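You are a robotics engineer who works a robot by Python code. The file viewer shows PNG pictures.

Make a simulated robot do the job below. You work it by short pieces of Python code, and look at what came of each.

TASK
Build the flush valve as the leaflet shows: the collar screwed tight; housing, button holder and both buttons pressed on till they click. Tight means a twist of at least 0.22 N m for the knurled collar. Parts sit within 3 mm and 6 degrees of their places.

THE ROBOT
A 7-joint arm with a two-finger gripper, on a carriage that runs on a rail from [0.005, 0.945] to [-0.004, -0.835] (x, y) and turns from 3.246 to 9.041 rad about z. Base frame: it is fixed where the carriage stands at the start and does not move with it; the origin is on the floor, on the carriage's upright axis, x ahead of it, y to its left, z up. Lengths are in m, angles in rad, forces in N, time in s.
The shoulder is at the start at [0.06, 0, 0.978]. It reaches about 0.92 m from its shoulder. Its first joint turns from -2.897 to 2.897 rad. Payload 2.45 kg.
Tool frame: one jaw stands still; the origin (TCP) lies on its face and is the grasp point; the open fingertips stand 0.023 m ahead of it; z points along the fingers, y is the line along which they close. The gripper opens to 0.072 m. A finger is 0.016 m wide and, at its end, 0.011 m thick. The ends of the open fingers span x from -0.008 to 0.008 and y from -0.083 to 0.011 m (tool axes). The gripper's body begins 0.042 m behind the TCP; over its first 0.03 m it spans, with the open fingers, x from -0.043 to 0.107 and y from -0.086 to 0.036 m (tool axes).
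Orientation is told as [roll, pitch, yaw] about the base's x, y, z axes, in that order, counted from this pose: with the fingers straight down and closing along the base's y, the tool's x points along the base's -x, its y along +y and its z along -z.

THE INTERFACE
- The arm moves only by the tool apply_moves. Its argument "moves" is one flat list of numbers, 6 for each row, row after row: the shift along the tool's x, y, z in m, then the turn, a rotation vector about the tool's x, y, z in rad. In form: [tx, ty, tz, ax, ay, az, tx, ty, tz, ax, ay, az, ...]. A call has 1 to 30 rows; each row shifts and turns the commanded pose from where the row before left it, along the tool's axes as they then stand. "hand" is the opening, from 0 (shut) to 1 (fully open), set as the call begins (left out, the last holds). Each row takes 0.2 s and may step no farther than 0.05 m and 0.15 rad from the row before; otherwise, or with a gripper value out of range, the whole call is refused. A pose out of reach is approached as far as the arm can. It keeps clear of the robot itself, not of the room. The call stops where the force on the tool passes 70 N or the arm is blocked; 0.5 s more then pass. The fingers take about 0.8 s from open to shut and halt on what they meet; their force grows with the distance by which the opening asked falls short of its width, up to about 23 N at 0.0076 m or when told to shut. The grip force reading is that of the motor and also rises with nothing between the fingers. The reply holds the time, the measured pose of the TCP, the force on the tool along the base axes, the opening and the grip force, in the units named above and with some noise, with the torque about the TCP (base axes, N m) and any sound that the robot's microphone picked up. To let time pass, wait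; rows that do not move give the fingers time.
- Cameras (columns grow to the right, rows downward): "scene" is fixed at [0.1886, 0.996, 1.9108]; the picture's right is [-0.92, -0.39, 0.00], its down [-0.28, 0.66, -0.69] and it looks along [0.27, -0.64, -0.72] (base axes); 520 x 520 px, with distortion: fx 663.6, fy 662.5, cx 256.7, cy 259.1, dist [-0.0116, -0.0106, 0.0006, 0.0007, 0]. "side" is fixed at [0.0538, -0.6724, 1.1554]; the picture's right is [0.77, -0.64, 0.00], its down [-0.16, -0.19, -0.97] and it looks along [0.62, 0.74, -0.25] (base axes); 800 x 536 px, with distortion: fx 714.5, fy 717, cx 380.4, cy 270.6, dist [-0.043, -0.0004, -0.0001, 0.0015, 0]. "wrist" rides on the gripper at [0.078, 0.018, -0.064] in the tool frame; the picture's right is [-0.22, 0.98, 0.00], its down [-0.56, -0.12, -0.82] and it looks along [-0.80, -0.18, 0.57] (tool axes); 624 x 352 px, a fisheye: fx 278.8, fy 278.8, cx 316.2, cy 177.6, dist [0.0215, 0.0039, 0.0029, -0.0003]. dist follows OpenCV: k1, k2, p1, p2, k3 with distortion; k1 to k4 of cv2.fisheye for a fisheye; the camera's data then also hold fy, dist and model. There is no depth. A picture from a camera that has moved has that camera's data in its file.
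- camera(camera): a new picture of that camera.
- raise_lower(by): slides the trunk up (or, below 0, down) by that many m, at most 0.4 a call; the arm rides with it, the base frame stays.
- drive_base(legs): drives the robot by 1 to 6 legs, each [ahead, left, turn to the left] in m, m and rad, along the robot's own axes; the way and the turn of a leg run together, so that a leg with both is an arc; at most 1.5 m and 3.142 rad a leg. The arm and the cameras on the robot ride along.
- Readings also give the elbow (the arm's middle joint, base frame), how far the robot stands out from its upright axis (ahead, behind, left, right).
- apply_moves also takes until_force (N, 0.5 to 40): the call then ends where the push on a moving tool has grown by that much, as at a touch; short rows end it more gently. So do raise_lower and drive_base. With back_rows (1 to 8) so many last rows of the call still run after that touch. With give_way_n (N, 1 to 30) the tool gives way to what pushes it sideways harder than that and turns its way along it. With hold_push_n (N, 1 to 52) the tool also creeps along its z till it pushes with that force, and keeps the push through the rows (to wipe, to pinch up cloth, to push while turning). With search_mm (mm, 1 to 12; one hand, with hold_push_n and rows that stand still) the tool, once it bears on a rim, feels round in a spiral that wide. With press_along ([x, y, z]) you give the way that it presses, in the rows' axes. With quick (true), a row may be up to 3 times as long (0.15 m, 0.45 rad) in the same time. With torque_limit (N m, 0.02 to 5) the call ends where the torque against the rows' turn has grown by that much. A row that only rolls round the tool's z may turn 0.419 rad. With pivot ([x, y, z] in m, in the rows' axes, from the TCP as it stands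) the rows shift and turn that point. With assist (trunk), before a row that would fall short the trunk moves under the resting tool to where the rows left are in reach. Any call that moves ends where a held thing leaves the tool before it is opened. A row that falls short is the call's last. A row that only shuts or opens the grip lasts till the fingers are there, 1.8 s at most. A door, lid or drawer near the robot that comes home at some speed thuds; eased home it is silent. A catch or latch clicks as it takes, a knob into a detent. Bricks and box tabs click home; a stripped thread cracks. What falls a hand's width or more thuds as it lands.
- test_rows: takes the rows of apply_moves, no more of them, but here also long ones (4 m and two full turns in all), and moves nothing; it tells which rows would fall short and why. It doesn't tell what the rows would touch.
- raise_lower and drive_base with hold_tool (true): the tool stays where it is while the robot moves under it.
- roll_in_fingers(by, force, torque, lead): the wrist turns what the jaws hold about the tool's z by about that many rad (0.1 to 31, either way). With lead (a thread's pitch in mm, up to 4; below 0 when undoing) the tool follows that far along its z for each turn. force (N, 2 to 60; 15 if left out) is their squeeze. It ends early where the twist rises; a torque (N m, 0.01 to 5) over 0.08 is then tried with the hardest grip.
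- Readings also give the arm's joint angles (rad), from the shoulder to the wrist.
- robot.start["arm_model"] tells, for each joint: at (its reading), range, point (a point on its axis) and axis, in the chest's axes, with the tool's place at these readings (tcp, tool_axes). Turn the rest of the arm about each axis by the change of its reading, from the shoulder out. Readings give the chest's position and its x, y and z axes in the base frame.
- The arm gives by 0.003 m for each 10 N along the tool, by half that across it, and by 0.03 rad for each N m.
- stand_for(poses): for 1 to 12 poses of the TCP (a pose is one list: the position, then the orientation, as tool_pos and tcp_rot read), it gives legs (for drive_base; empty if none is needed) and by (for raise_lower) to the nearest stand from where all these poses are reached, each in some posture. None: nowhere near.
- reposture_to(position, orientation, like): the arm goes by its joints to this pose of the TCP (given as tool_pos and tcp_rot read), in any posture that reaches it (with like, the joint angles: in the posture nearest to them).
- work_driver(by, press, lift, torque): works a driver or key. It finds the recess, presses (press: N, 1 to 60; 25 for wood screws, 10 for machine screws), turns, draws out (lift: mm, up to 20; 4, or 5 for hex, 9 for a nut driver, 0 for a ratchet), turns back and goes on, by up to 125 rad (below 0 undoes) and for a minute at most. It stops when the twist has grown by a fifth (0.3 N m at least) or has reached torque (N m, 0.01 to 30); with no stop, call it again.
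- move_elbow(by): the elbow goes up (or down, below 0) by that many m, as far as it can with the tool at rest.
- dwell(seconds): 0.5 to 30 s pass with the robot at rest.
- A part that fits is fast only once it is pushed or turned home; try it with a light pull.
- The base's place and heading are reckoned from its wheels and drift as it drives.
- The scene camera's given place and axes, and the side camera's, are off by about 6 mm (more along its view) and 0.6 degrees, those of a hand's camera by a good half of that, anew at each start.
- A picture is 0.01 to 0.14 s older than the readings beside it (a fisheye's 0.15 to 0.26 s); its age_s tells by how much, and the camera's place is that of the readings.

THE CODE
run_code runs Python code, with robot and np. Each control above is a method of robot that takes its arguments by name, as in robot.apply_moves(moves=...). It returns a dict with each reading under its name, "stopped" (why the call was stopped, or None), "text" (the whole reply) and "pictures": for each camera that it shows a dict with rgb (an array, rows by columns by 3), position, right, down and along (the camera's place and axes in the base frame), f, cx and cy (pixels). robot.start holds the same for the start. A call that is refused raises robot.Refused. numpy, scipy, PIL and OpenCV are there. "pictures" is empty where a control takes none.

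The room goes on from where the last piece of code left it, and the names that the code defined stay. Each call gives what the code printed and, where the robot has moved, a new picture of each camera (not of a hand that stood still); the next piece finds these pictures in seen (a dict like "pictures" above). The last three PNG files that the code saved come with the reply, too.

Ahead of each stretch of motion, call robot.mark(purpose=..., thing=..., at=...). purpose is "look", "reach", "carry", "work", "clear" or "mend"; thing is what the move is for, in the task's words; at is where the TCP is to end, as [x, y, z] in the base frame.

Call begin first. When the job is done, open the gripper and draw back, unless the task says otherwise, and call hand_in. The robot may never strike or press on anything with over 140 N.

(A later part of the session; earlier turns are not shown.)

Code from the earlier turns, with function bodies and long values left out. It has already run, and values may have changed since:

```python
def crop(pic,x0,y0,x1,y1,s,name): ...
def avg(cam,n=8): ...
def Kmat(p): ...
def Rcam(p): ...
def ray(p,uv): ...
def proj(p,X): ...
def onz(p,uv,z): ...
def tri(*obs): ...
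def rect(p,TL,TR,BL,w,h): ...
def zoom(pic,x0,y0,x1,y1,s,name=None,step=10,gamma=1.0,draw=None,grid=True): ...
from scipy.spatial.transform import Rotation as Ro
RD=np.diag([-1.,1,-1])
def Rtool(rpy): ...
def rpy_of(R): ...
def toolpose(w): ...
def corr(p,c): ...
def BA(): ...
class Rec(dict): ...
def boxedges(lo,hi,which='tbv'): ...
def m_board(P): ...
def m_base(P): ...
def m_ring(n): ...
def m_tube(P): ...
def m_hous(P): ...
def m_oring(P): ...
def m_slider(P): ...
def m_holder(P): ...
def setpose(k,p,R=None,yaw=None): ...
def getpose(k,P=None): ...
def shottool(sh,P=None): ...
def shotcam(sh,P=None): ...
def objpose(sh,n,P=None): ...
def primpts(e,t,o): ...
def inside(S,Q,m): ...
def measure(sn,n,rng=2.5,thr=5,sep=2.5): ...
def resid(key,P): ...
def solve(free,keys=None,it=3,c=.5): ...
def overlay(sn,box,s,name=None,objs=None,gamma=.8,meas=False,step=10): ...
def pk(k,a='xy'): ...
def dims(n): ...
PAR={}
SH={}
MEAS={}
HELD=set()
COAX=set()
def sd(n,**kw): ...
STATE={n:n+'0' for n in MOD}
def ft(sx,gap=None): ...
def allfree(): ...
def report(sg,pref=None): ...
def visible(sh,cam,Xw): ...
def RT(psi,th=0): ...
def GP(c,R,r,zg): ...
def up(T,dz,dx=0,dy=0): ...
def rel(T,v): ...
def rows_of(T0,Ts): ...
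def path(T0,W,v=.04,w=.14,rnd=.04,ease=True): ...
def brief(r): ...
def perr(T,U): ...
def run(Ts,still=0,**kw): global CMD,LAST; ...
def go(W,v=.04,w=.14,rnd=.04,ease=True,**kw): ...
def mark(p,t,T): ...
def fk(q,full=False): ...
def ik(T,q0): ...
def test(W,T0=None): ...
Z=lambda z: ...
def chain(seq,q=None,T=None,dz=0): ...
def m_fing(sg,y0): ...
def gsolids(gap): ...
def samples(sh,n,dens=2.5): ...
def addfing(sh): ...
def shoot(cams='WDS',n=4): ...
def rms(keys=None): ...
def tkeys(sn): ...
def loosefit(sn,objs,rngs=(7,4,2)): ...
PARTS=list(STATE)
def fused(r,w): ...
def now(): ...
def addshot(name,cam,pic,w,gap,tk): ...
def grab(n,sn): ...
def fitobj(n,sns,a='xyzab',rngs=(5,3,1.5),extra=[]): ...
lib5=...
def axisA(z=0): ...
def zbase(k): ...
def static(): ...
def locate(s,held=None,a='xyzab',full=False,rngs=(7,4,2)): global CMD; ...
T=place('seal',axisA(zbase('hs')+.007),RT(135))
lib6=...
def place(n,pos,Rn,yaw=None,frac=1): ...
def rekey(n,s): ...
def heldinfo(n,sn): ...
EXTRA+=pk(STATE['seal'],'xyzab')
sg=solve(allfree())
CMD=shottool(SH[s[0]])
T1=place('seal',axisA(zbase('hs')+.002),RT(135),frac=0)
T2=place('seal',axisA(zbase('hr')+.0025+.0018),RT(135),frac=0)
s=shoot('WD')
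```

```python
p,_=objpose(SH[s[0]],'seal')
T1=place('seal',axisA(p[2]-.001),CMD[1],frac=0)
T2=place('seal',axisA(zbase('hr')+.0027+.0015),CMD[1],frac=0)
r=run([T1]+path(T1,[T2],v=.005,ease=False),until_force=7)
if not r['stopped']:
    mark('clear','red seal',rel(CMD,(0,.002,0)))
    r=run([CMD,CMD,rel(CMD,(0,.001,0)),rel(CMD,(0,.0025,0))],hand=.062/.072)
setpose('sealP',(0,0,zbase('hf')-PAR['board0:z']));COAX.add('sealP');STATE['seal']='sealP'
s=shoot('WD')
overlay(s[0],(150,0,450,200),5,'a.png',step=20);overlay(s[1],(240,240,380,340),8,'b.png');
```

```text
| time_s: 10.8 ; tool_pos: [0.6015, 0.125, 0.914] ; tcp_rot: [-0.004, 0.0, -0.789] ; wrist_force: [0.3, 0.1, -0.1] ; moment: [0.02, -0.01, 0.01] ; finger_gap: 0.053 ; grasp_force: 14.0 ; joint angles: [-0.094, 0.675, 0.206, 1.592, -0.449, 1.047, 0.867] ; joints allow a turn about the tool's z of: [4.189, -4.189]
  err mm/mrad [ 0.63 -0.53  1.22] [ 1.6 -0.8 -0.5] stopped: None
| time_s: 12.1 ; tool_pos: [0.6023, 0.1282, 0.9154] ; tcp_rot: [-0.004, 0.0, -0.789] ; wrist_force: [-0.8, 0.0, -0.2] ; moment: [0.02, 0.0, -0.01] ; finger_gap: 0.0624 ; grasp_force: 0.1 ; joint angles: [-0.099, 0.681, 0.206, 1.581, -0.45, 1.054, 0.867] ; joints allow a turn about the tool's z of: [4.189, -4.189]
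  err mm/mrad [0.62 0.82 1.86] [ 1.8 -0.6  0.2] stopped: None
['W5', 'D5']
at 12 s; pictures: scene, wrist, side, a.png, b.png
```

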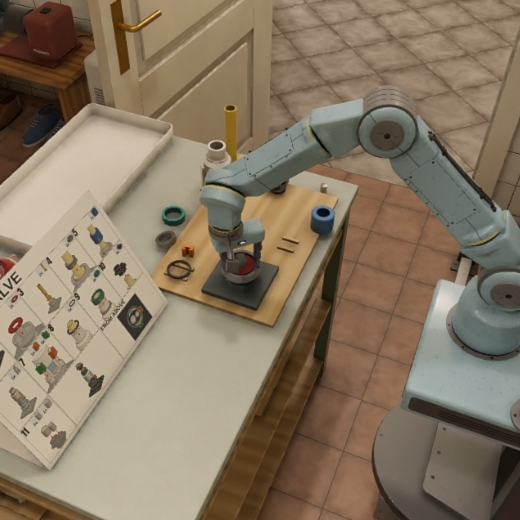

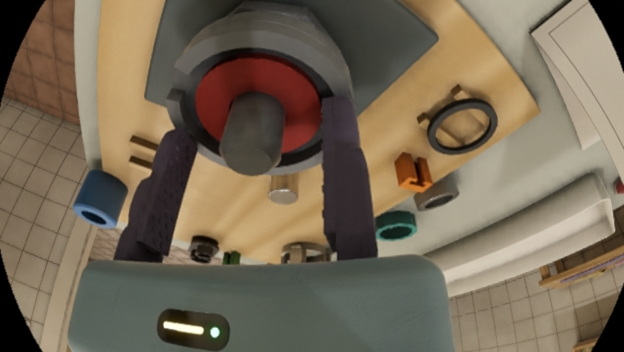

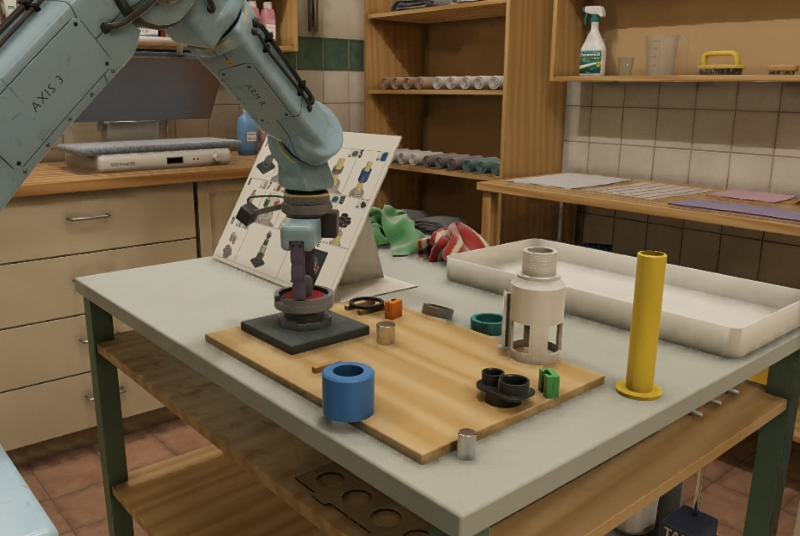

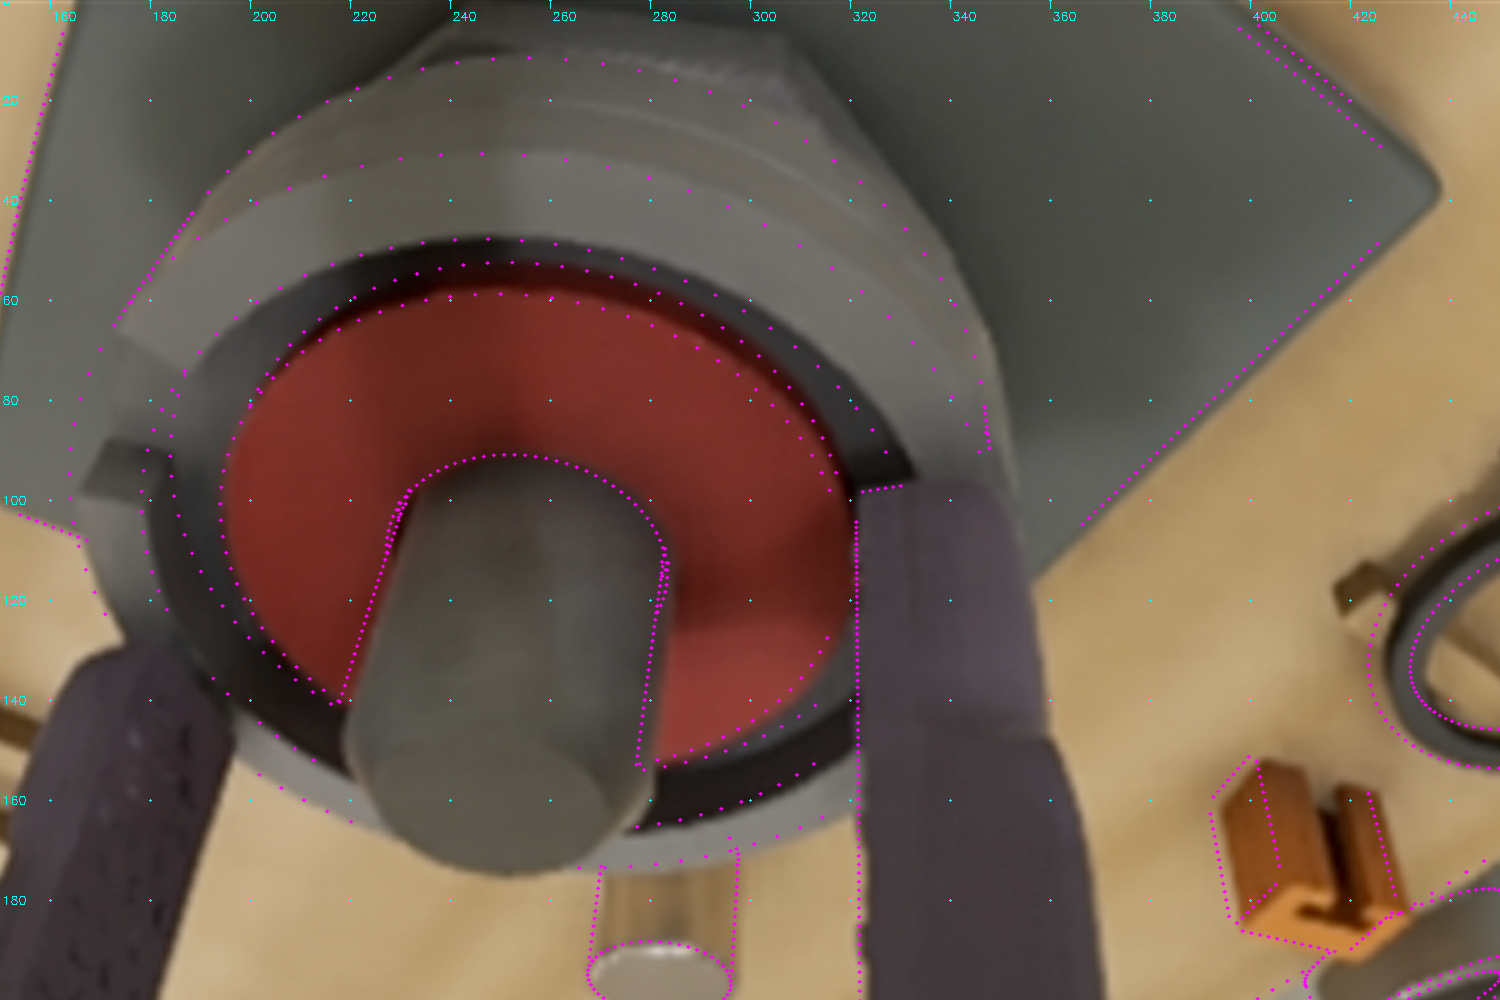

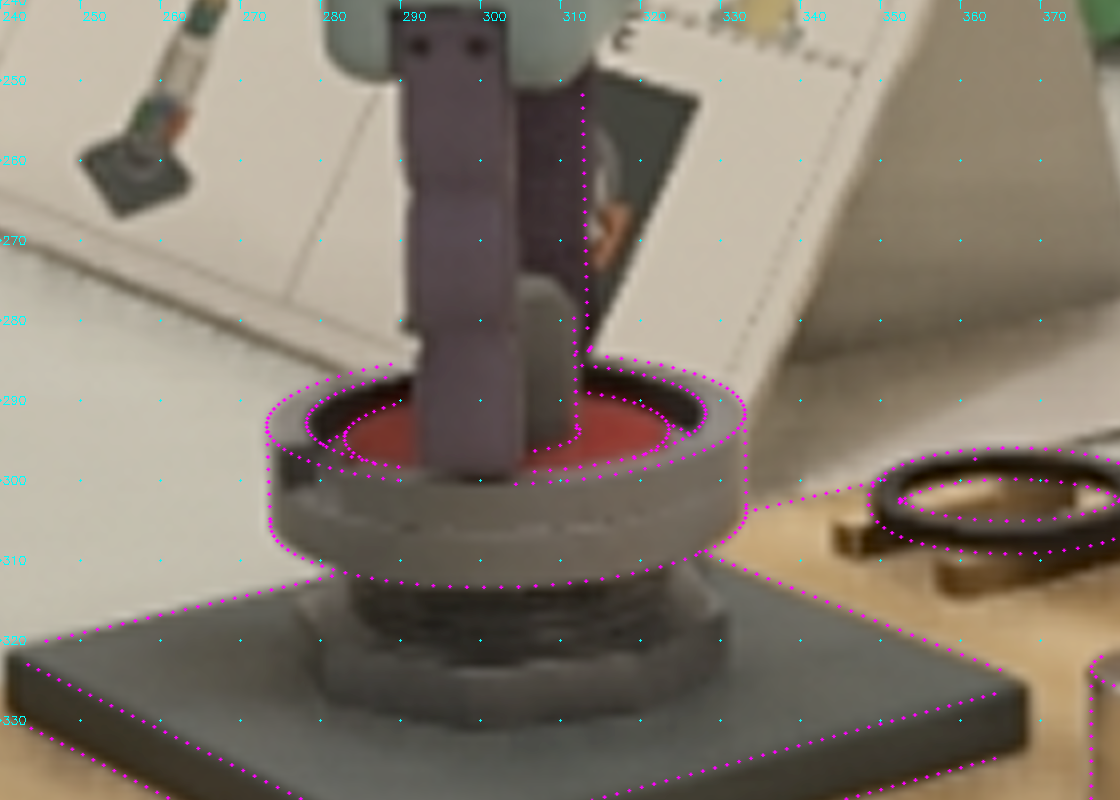

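```python
locate(s,full=True)
mark('clear','red seal',up(CMD,.09))
r=robot.raise_lower(by=.09);LAST=r;brief(r);print(r['chest position']);CMD=up(CMD,.09);print(perr(CMD,now()));CMD=now()
pt,_=getpose('tube0');print(pt)
Tg=GP(pt+Z(PAR['tube.h']-.027),RT(5,40),.0153,.006)
Tpre=rel(Tg,(0,.006,-.05))
W=[GP((.62,-.08,1.06),RT(65,18),.02,0),rel(Tg,(0,.006,-.11)),Tpre]
test(W+[Tg,up(Tg,.04),up(Tg,.09,-.14,.07),GP(axisA(1.06),RT(60,40),.015,.006),GP(axisA(1.02),RT(60,40),.015,.006)])
chain([('',w) for w in W+[Tg]],dz=.09)
```

```text
loose [-0.6  -1.73 -1.57 -1.06  0.78  0.08]

wrist: 0=-0.0031(0.2) 1=0.0007(0.4) 2=0.0061(0.4) 3=-0.0021(0.9) 4=0.0023(1.2) 5=-0.0111(0.8) f=-0.0002(0.7) 
board0: x=0.6198(0.4) y=-0.0280(0.4) z=0.8310(0.6) c=0.0030(1.4) 
base0: x=0.5805(0.4) y=0.1076(0.4) z=0.0018(0.2) c=-0.0004(1.4) 
t5: 0=-0.0005(0.3) 1=-0.0014(0.4) 2=-0.0009(0.3) 3=-0.0005(0.9) 4=0.0009(0.9) 5=-0.0003(0.9) 
W5 board 0.17/125, base 0.24/276, hous 0.18/14, oring 0.33/130, green 0.39/4, orange 0.19/33, holder 0.21/17, seal 0.50/113, ring 0.20/40, float 0.24/87, collar 0.18/32, bigb 0.23/40
D5 ffix 0.79/14
vision-cmd [ 0.09 -0.54  0.96] [ 1.3  0.3 -0.1]
| time_s: 13.8 ; tool_pos: [0.6026, 0.1273, 1.0044] ; tcp_rot: [-0.004, 0.0, -0.789] ; wrist_force: [-0.6, 0.3, 1.2] ; moment: [0.01, -0.01, 0.0] ; finger_gap: 0.0624 ; grasp_force: 0.0 ; joint angles: [-0.094, 0.682, 0.211, 1.583, -0.454, 1.051, 0.873]
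[0.0004, 0.0001, 1.0678]
(array([0.69, 0.69, 0.06]), array([ 0.9, -1. , -0.6]))
[ 0.7796 -0.2875  0.8198]
every row is in reach
 [0.29 0.65 0.07 1.47 0.01 1.15 1.28] 0.0 minq6 1.05
 [ 0.53  0.82 -0.04  1.28  0.62  0.7   1.75] 0.0 minq6 0.70
 [ 0.49  0.96 -0.05  1.14  0.63  0.68  1.79] 0.0 minq6 0.68
 [ 0.45  1.08 -0.07  1.    0.62  0.68  1.84] 0.0 minq6 0.68
at 14 s; pictures: scene, wrist, side
```

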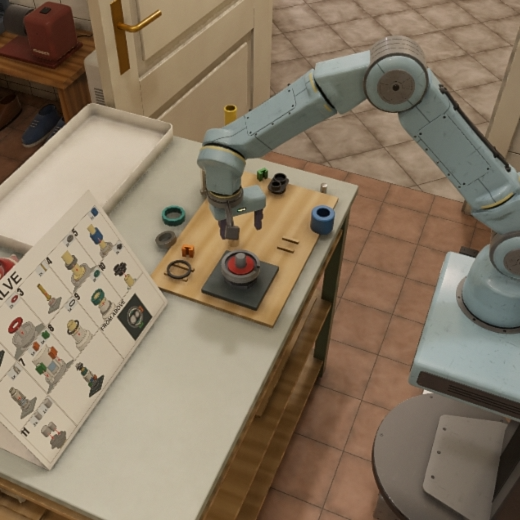

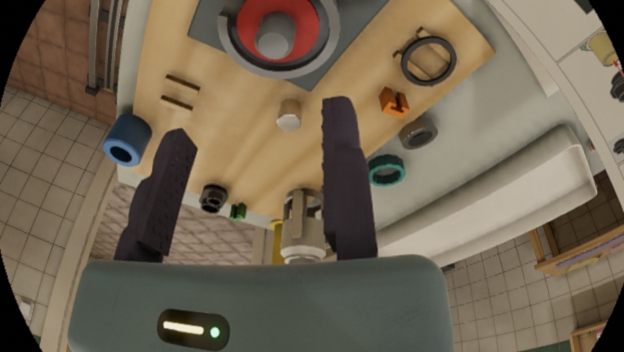

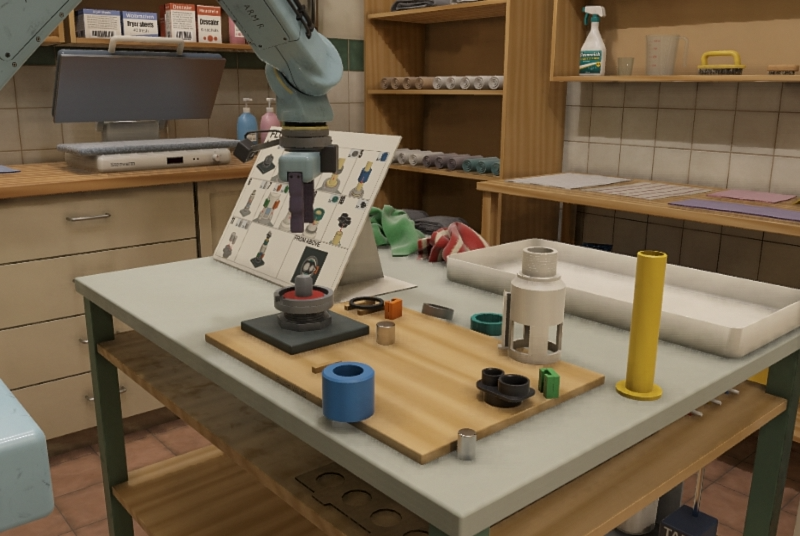

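```python
s=shoot('W');locate(s)
mark('reach','yellow tube',Tg)
r=go(W,rnd=.08,hand=.046/.072)
s=shoot();locate(s,full=True)
overlay(s[0],(0,0,624,352),2.5,'a.png',step=20);overlay(s[1],(480,60,720,300),5,'b.png');
```

```text
['W6']
loose [ 0.45  0.81 -1.54 -2.52  1.52  0.56]

t6: 0=0.0004(0.1) 1=0.0007(0.1) 2=-0.0015(0.1) 3=-0.0020(0.5) 4=0.0014(0.5) 5=0.0006(0.3) 
W6 board 0.25/93, base 0.16/229, tube 0.42/14, hous 0.37/43, oring 0.20/112, green 0.22/20, orange 0.18/24, holder 0.19/17, seal 0.31/73, ring 0.14/68, float 0.24/87, collar 0.24/48, bigb 0.36/41
vision-cmd [ 0.4   0.74 -1.47] [-2.   1.4  0.6]
| time_s: 18.3 ; tool_pos: [0.7443, -0.3131, 1.0039] ; tcp_rot: [-0.002, 0.7, -3.053] ; wrist_force: [-0.1, 0.6, -0.1] ; moment: [0.02, -0.02, -0.02] ; finger_gap: 0.0464 ; grasp_force: 0.0 ; joint angles: [0.478, 0.956, -0.077, 1.138, 0.654, 0.696, 1.77] ; joints allow a turn about the tool's z of: [1.396, -5.76]
  err mm/mrad [-1.49 -0.42  2.99] [ 1.3 -1.2  2.8] stopped: None
['W7', 'D7', 'S7']
loose [ 1.19  0.26 -0.58  0.81  6.04 -1.93]

wrist: 0=-0.0031(0.2) 1=0.0004(0.4) 2=0.0063(0.3) 3=-0.0028(0.8) 4=0.0023(1.0) 5=-0.0111(0.7) f=-0.0006(0.6) 
board0: x=0.6196(0.3) y=-0.0282(0.3) z=0.8311(0.5) c=0.0028(1.1) 
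base0: x=0.5803(0.3) y=0.1074(0.3) z=0.0018(0.1) c=-0.0005(1.2) 
t7: 0=0.0006(0.5) 1=0.0001(0.4) 2=-0.0000(0.3) 3=-0.0001(1.0) 4=0.0037(1.0) 5=-0.0023(0.8) 
W7 board 0.33/119, base 0.16/84, tube 0.20/90, hous 0.34/150, oring 0.20/53, green 0.14/23, orange 0.15/15, holder 0.32/46, seal 0.24/17, ring 0.12/45, collar 0.22/88, bigb 0.28/31
D7 ffix 0.12/9
vision-cmd [-0.91 -0.35  2.97] [1.3 2.5 0.5]
at 18 s; pictures: scene, wrist, side, a.png, b.png
```

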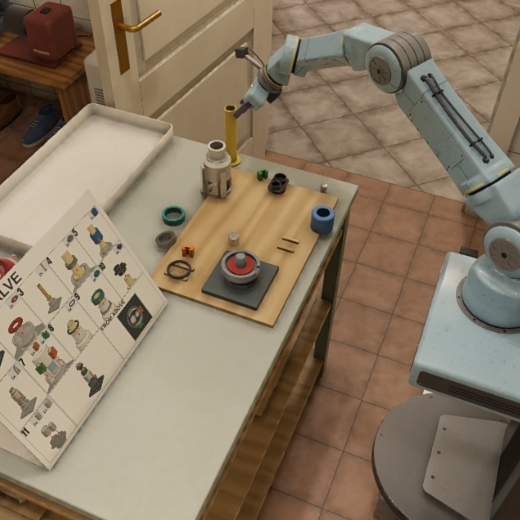

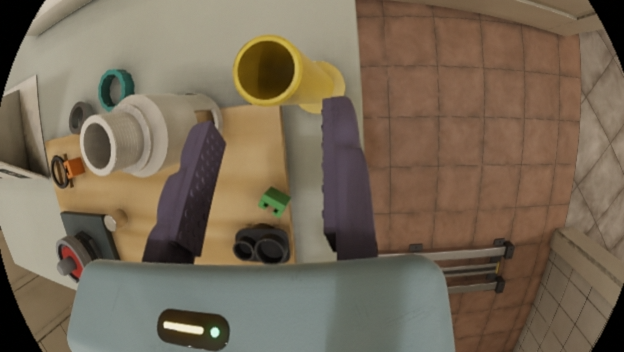

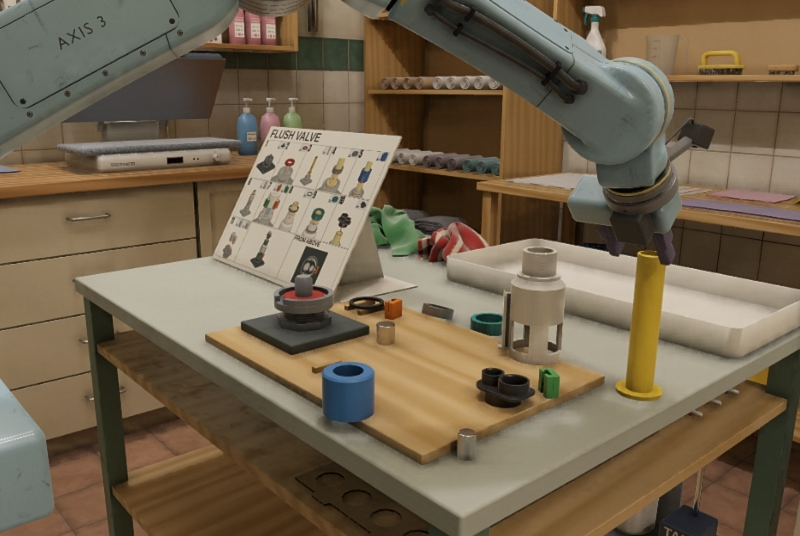

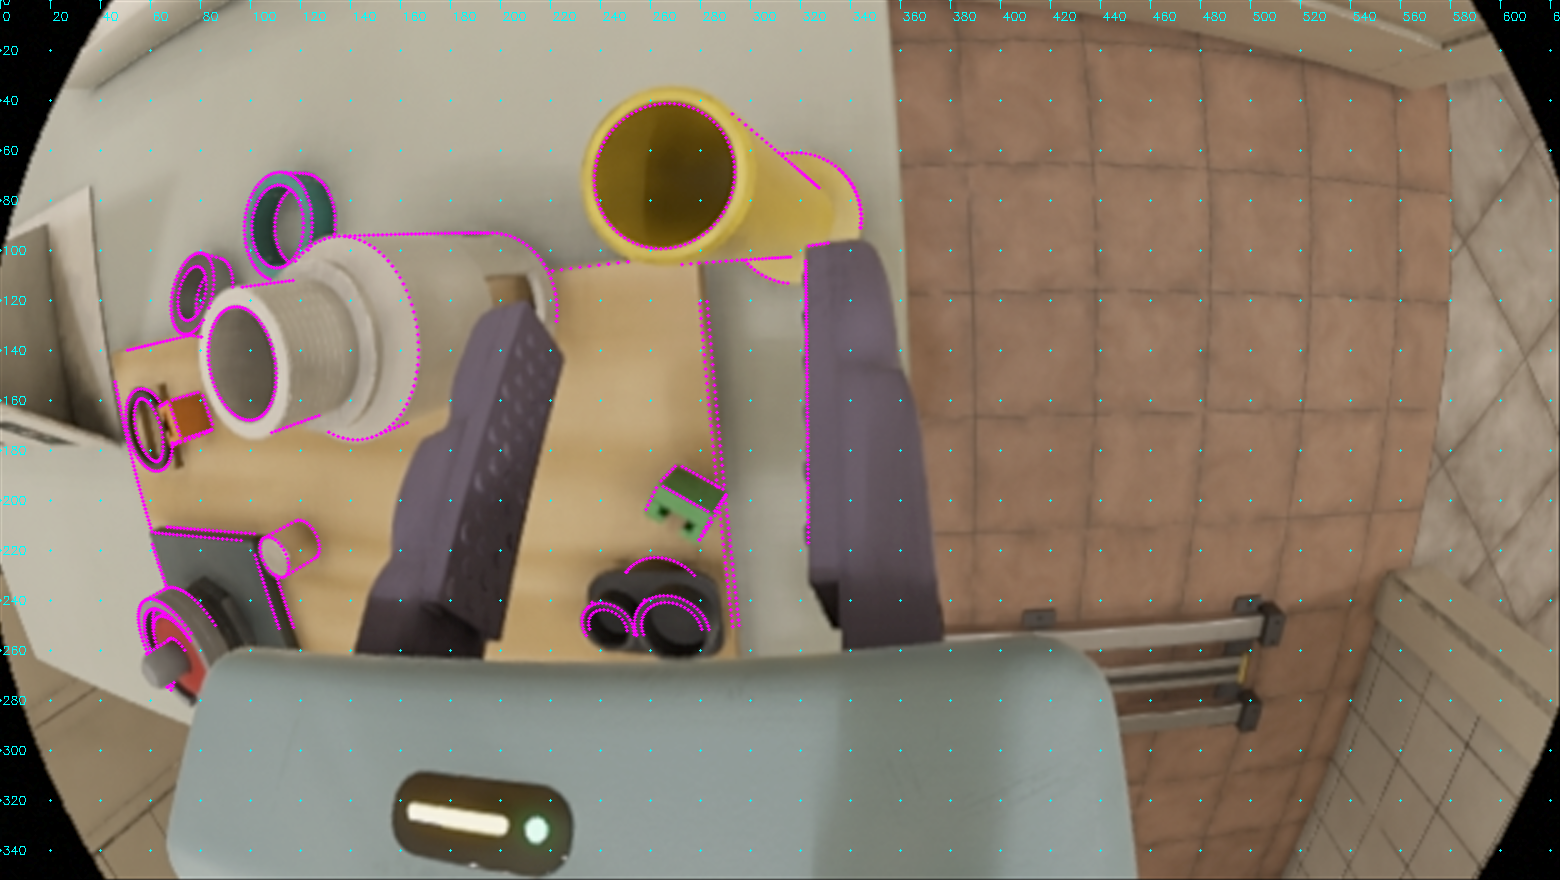

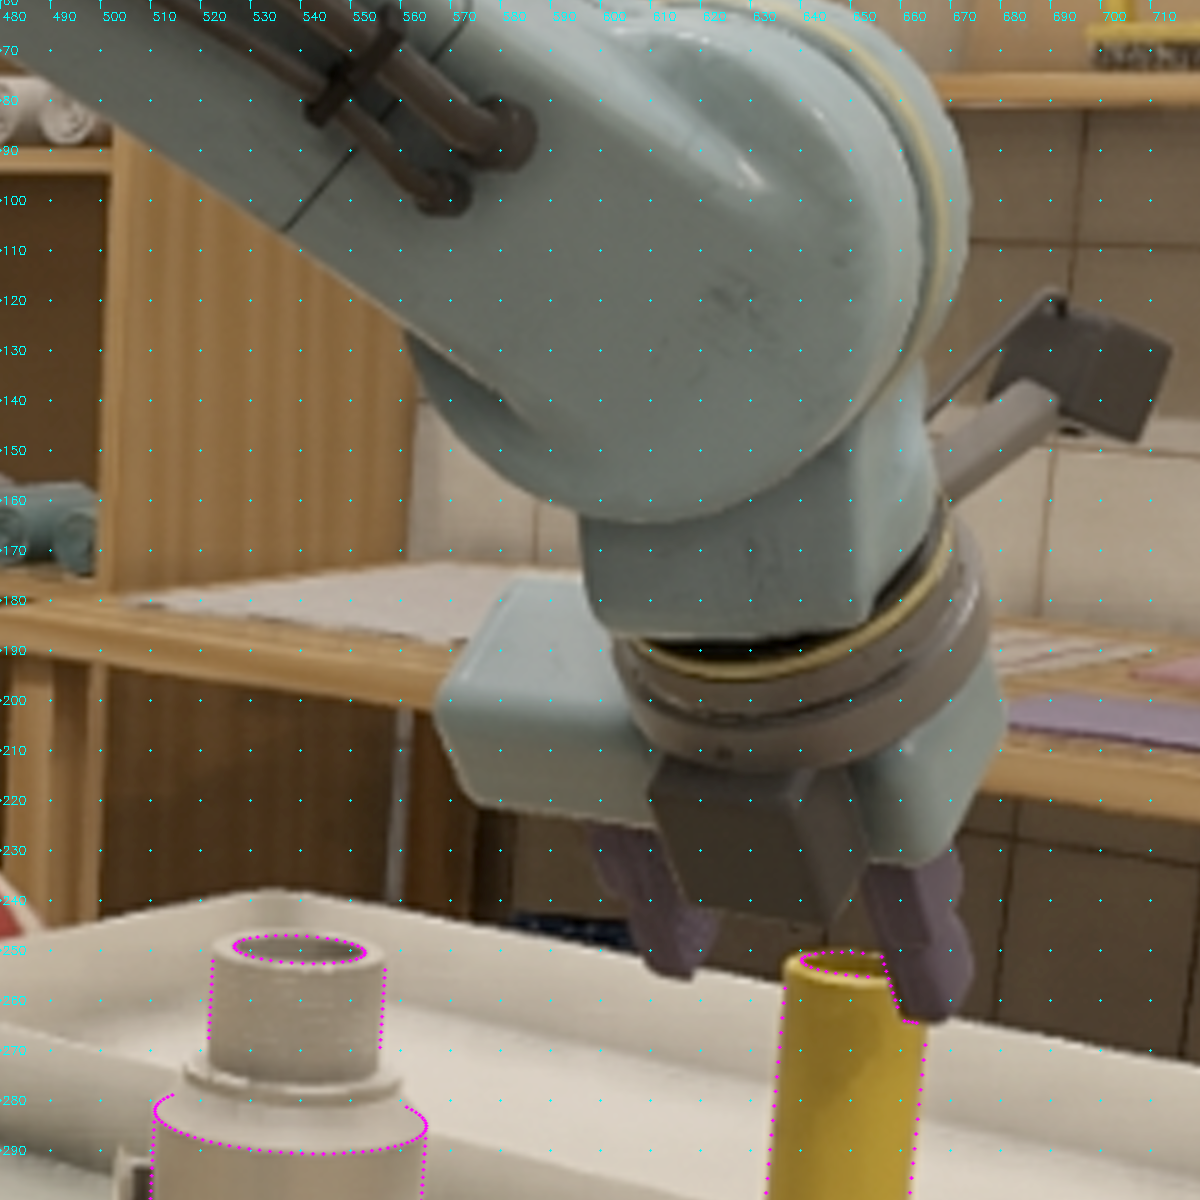

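```python
pt,_=getpose('tube0');print(pt,PAR['tube.ro'],PAR['tube.ri'],PAR['tube.h'])
Tg=GP(pt+Z(PAR['tube.h']-.027),RT(5,40),PAR['tube.ro'],.006)
r=go([rel(Tg,(0,.005,-.008)),rel(Tg,(0,.001,0))],v=.02,rnd=.006)
r=run([CMD,rel(Tg,(0,-.0005,0))],still=3,hand=0)
print(perr(Tg,now()))
s=shoot('WD');grab('tube',s[0]);rekey('tube',s);locate(s,'tube')
overlay(s[0],(0,0,624,352),2.5,'a.png',step=20);overlay(s[1],(560,200,720,420),5,'b.png');
```

```text
[ 0.7796 -0.2876  0.8199] 0.015268273051233617 0.012359532067630219 0.165052414443895
| time_s: 19.7 ; tool_pos: [0.7784, -0.3035, 0.9615] ; tcp_rot: [-0.002, 0.7, -3.053] ; wrist_force: [0.4, 0.1, -1.3] ; moment: [0.0, -0.02, 0.01] ; finger_gap: 0.0464 ; grasp_force: 0.0 ; joint angles: [0.436, 1.089, -0.101, 0.984, 0.653, 0.696, 1.824] ; joints allow a turn about the tool's z of: [1.396, -5.76]
  err mm/mrad [ 1.39  1.15 -1.11] [ 1.4 -2.1  3.2] stopped: None
| time_s: 21.2 ; tool_pos: [0.7788, -0.3017, 0.9605] ; tcp_rot: [0.0, 0.7, -3.053] ; wrist_force: [0.9, 0.4, -0.2] ; mean force: [-0.01, -0.46, -0.25] ; moment: [-0.05, -0.02, -0.03] ; finger_gap: 0.0297 ; grasp_force: 23.1 ; joint angles: [0.436, 1.087, -0.101, 0.991, 0.654, 0.693, 1.822] ; joints allow a turn about the tool's z of: [1.396, -5.76]
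  err mm/mrad [ 1.44  0.49 -2.11] [ 0.4 -1.2  2.5] stopped: None
(array([ 1.39,  0.99, -2.11]), array([ 0.4, -1.2,  2.5]))
['W8', 'D8']
loose [ 1.12 -0.32 -0.24 -0.27  3.37  0.13]
tubeH8 [-0.0891 -0.0156  0.1088] axis [ 0.6439  0.0048 -0.7651] x [0.7617 0.0896 0.6417] sd [0.14 0.2  0.2  1.37 1.33]
W8 tube 0.76/115
D8 tube 0.15/110

t8: 0=0.0010(0.1) 1=-0.0003(0.1) 2=-0.0002(0.1) 3=-0.0003(0.4) 4=0.0027(0.6) 5=-0.0001(0.4) 
W8 board 0.24/46, base 0.15/47, hous 0.33/180, oring 0.43/41, green 0.31/16, seal 0.26/15, ring 0.13/58, collar 0.30/112, bigb 0.28/10, orange 0.19/1, tube 0.70/115
D8 ffix 0.28/7, tube 0.17/110
vision-cmd [ 2.42  0.18 -2.33] [0.1 1.5 2.4]
held vs axis [ 199.3  -394.26  819.66] [ 0.0034 -0.0044  1.    ] yaw -0.006791928635777129
at 21 s; pictures: scene, wrist, side, a.png, b.png
```

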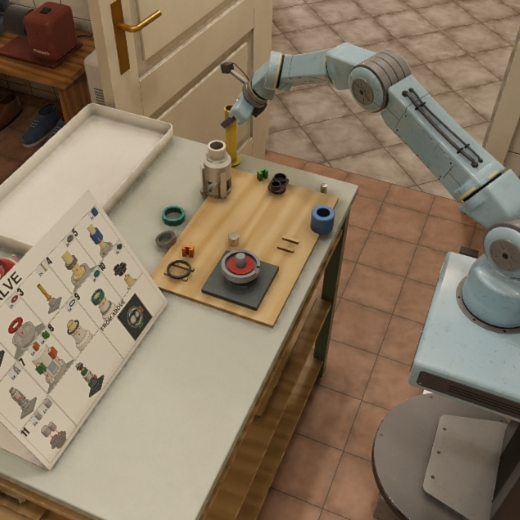

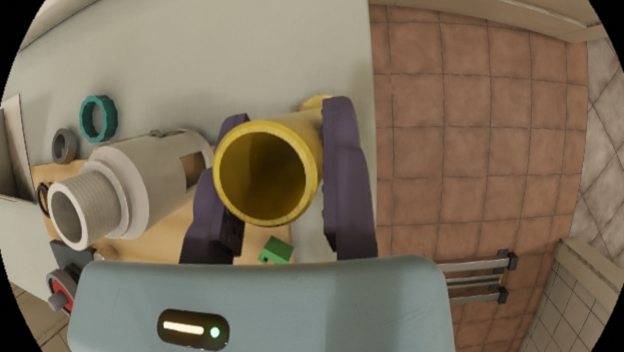

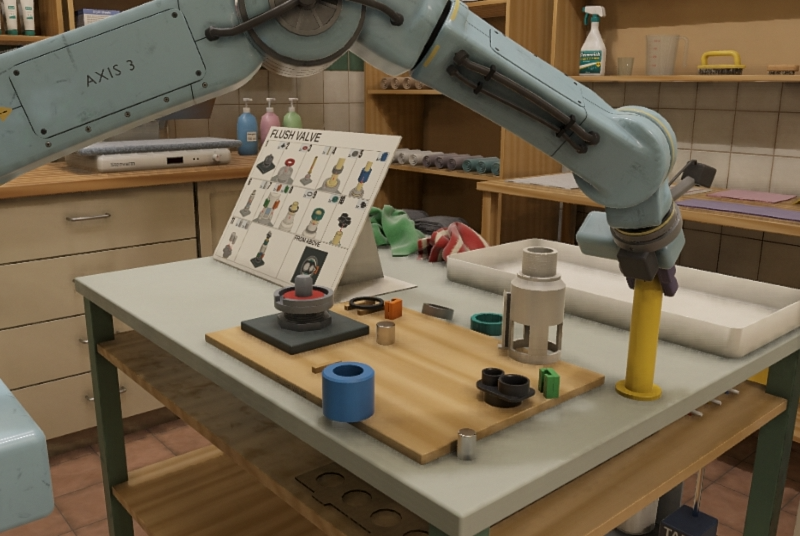

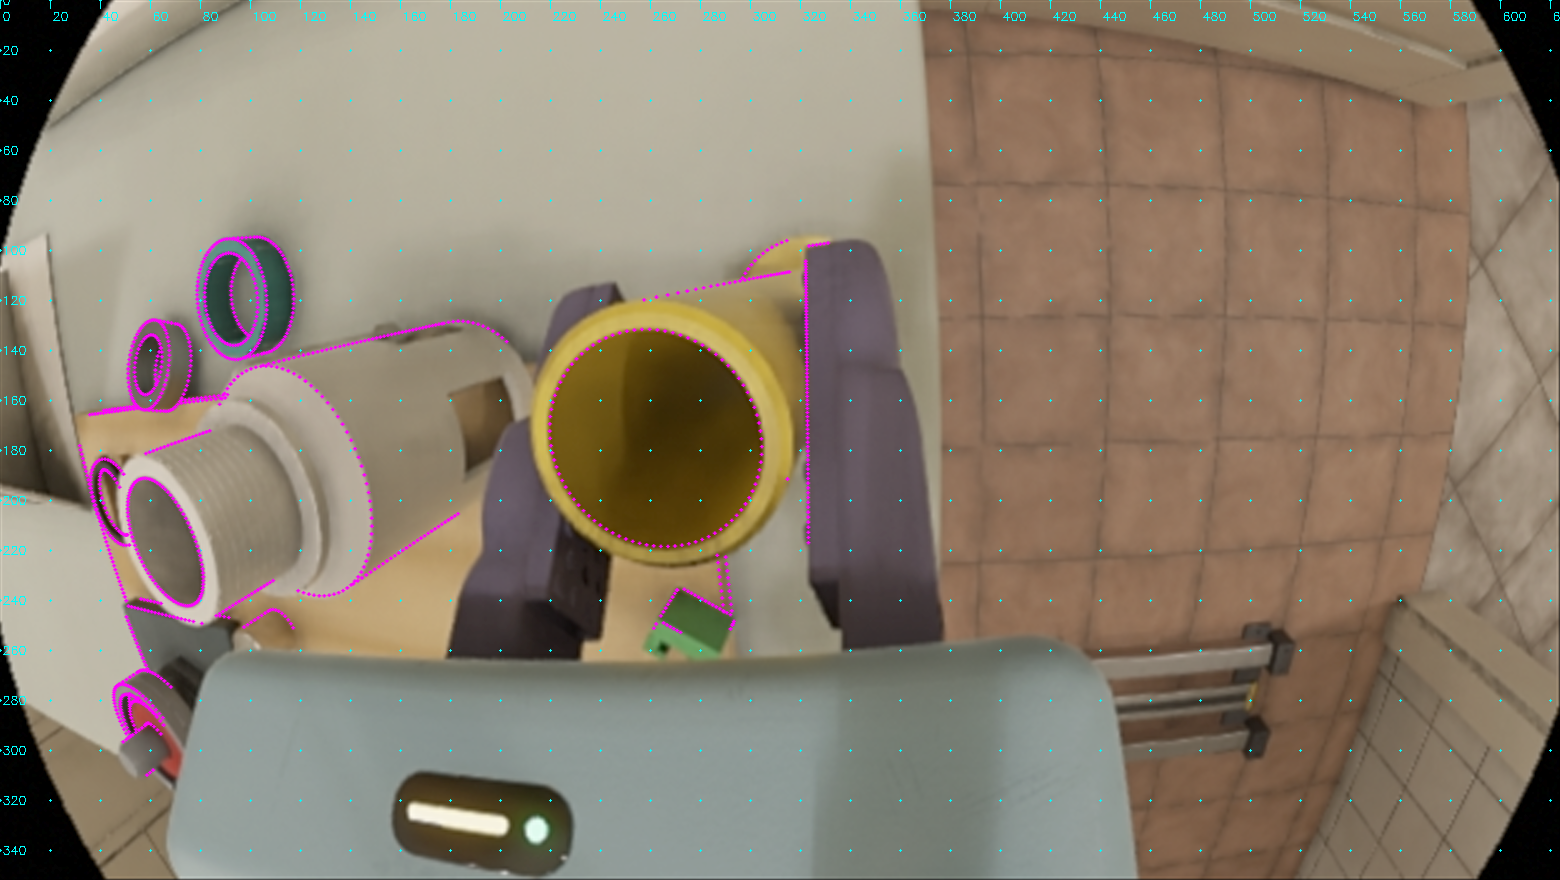

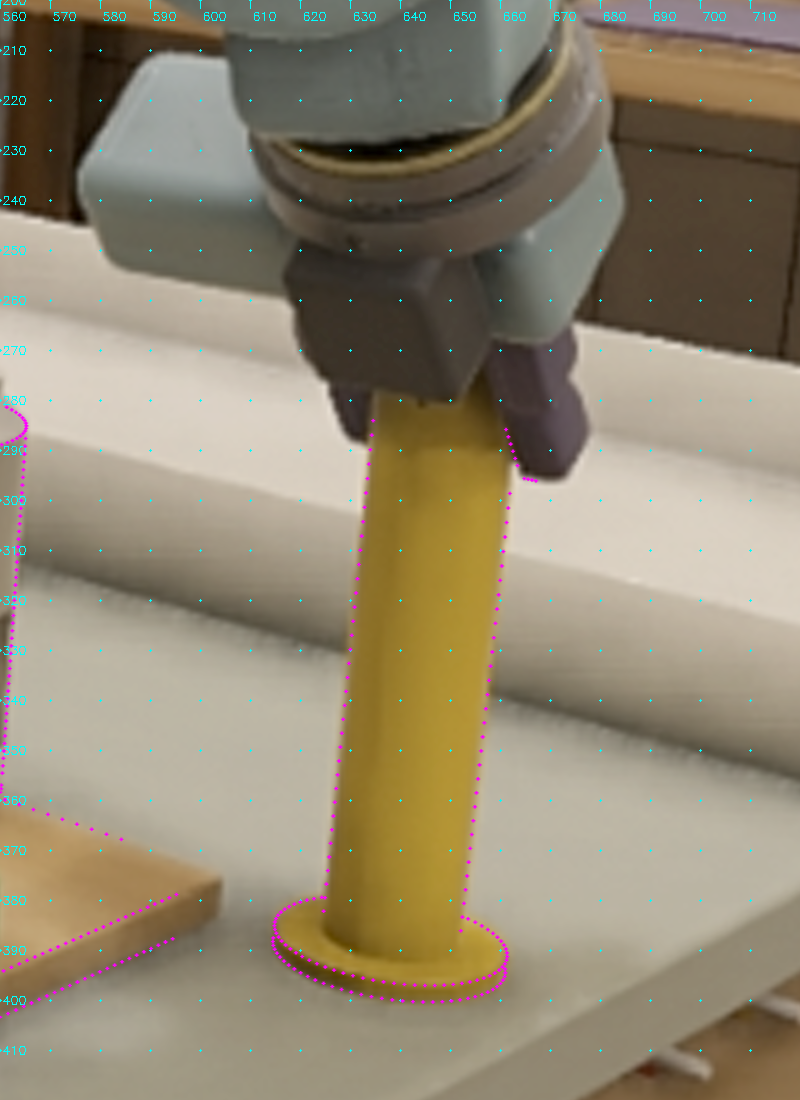

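```python
T=place('tube',axisA(zbase('hs')+.006),RT(45,40))
W=[up(CMD,.075,-.01,0),place('tube',(.635,-.225,.925),RT(18,40)),up(T,.025,0,-.01),T]
chain([('',w) for w in W+[up(T,-.035)]],dz=.09);test(W)
mark('carry','yellow tube',T)
r=go(W,rnd=.07,still=2)
s=shoot();rekey('tube',s);locate(s,'tube',full=True)
overlay(s[0],(0,0,624,352),2.5,'a.png',step=20);overlay(s[1],(230,140,380,340),6,'b.png');overlay(s[2],(190,160,300,300),8,'c.png');
```

```text
[ 0.42  0.98 -0.16  0.99  0.58  0.82  1.88] 0.0 minq6 0.75
 [0.6  0.61 0.09 1.63 0.72 0.68 1.43] 0.0 minq6 0.68
 [0.26 0.41 0.34 1.97 0.83 0.47 1.44] 0.0 minq6 0.47
 [0.28 0.46 0.4  2.   0.93 0.38 1.37] 0.0 minq6 0.38
 [0.38 0.56 0.54 2.03 1.05 0.25 1.26] 0.0 minq6 0.25
every row is in reach
| time_s: 25.2 ; tool_pos: [0.5881, 0.0965, 1.0597] ; tcp_rot: [0.008, 0.705, -2.35] ; wrist_force: [-0.7, 0.3, -0.7] ; mean force: [0.13, 0.08, -0.85] ; moment: [0.02, 0.01, 0.03] ; finger_gap: 0.0297 ; grasp_force: 22.7 ; joint angles: [0.312, 0.468, 0.443, 2.004, 0.927, 0.356, 1.377] ; joints allow a turn about the tool's z of: [1.92, -6.283]
  err mm/mrad [-1.69  0.86 -0.  ] [ 3.  -4.6  1. ] stopped: None
['W9', 'D9', 'S9']
loose [ 0.41  0.4   0.17  0.05  4.16 -2.06]
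tubeH9 [-0.0887 -0.0152  0.1092] axis [ 0.6419  0.0023 -0.7668] x [0.7636 0.0896 0.6395] sd [0.13 0.2  0.17 1.39 0.98]
W9 tube 0.49/115
D9 tube 0.24/93
S9 tube 0.19/50

wrist: 0=-0.0033(0.2) 1=0.0003(0.3) 2=0.0067(0.3) 3=-0.0032(0.7) 4=0.0023(0.8) 5=-0.0110(0.7) f=-0.0012(0.5) 
board0: x=0.6196(0.3) y=-0.0282(0.3) z=0.8310(0.5) c=0.0029(1.0) 
base0: x=0.5802(0.3) y=0.1072(0.3) z=0.0018(0.1) c=-0.0007(1.1) 
t9: 0=-0.0001(0.3) 1=0.0000(0.4) 2=-0.0001(0.3) 3=0.0006(1.0) 4=0.0019(1.0) 5=-0.0017(0.7) 
W9 board 0.31/138, base 0.14/143, hous 0.28/87, oring 0.23/59, green 0.16/24, orange 0.23/26, holder 0.88/14, ring 0.36/53, collar 0.26/105, bigb 0.38/31, smallb 0.65/1, tube 0.13/115
D9 ffix 0.09/10, tube 0.19/93
S9 tube 0.14/50
vision-cmd [-1.77  0.9  -0.15] [ 3.5 -2.6 -0.7]
held vs axis [ -0.72   1.77 918.46] [-0.007  -0.0042  1.    ] yaw 39.81896656739076
at 25 s; pictures: scene, wrist, side, a.png, b.png, c.png
```

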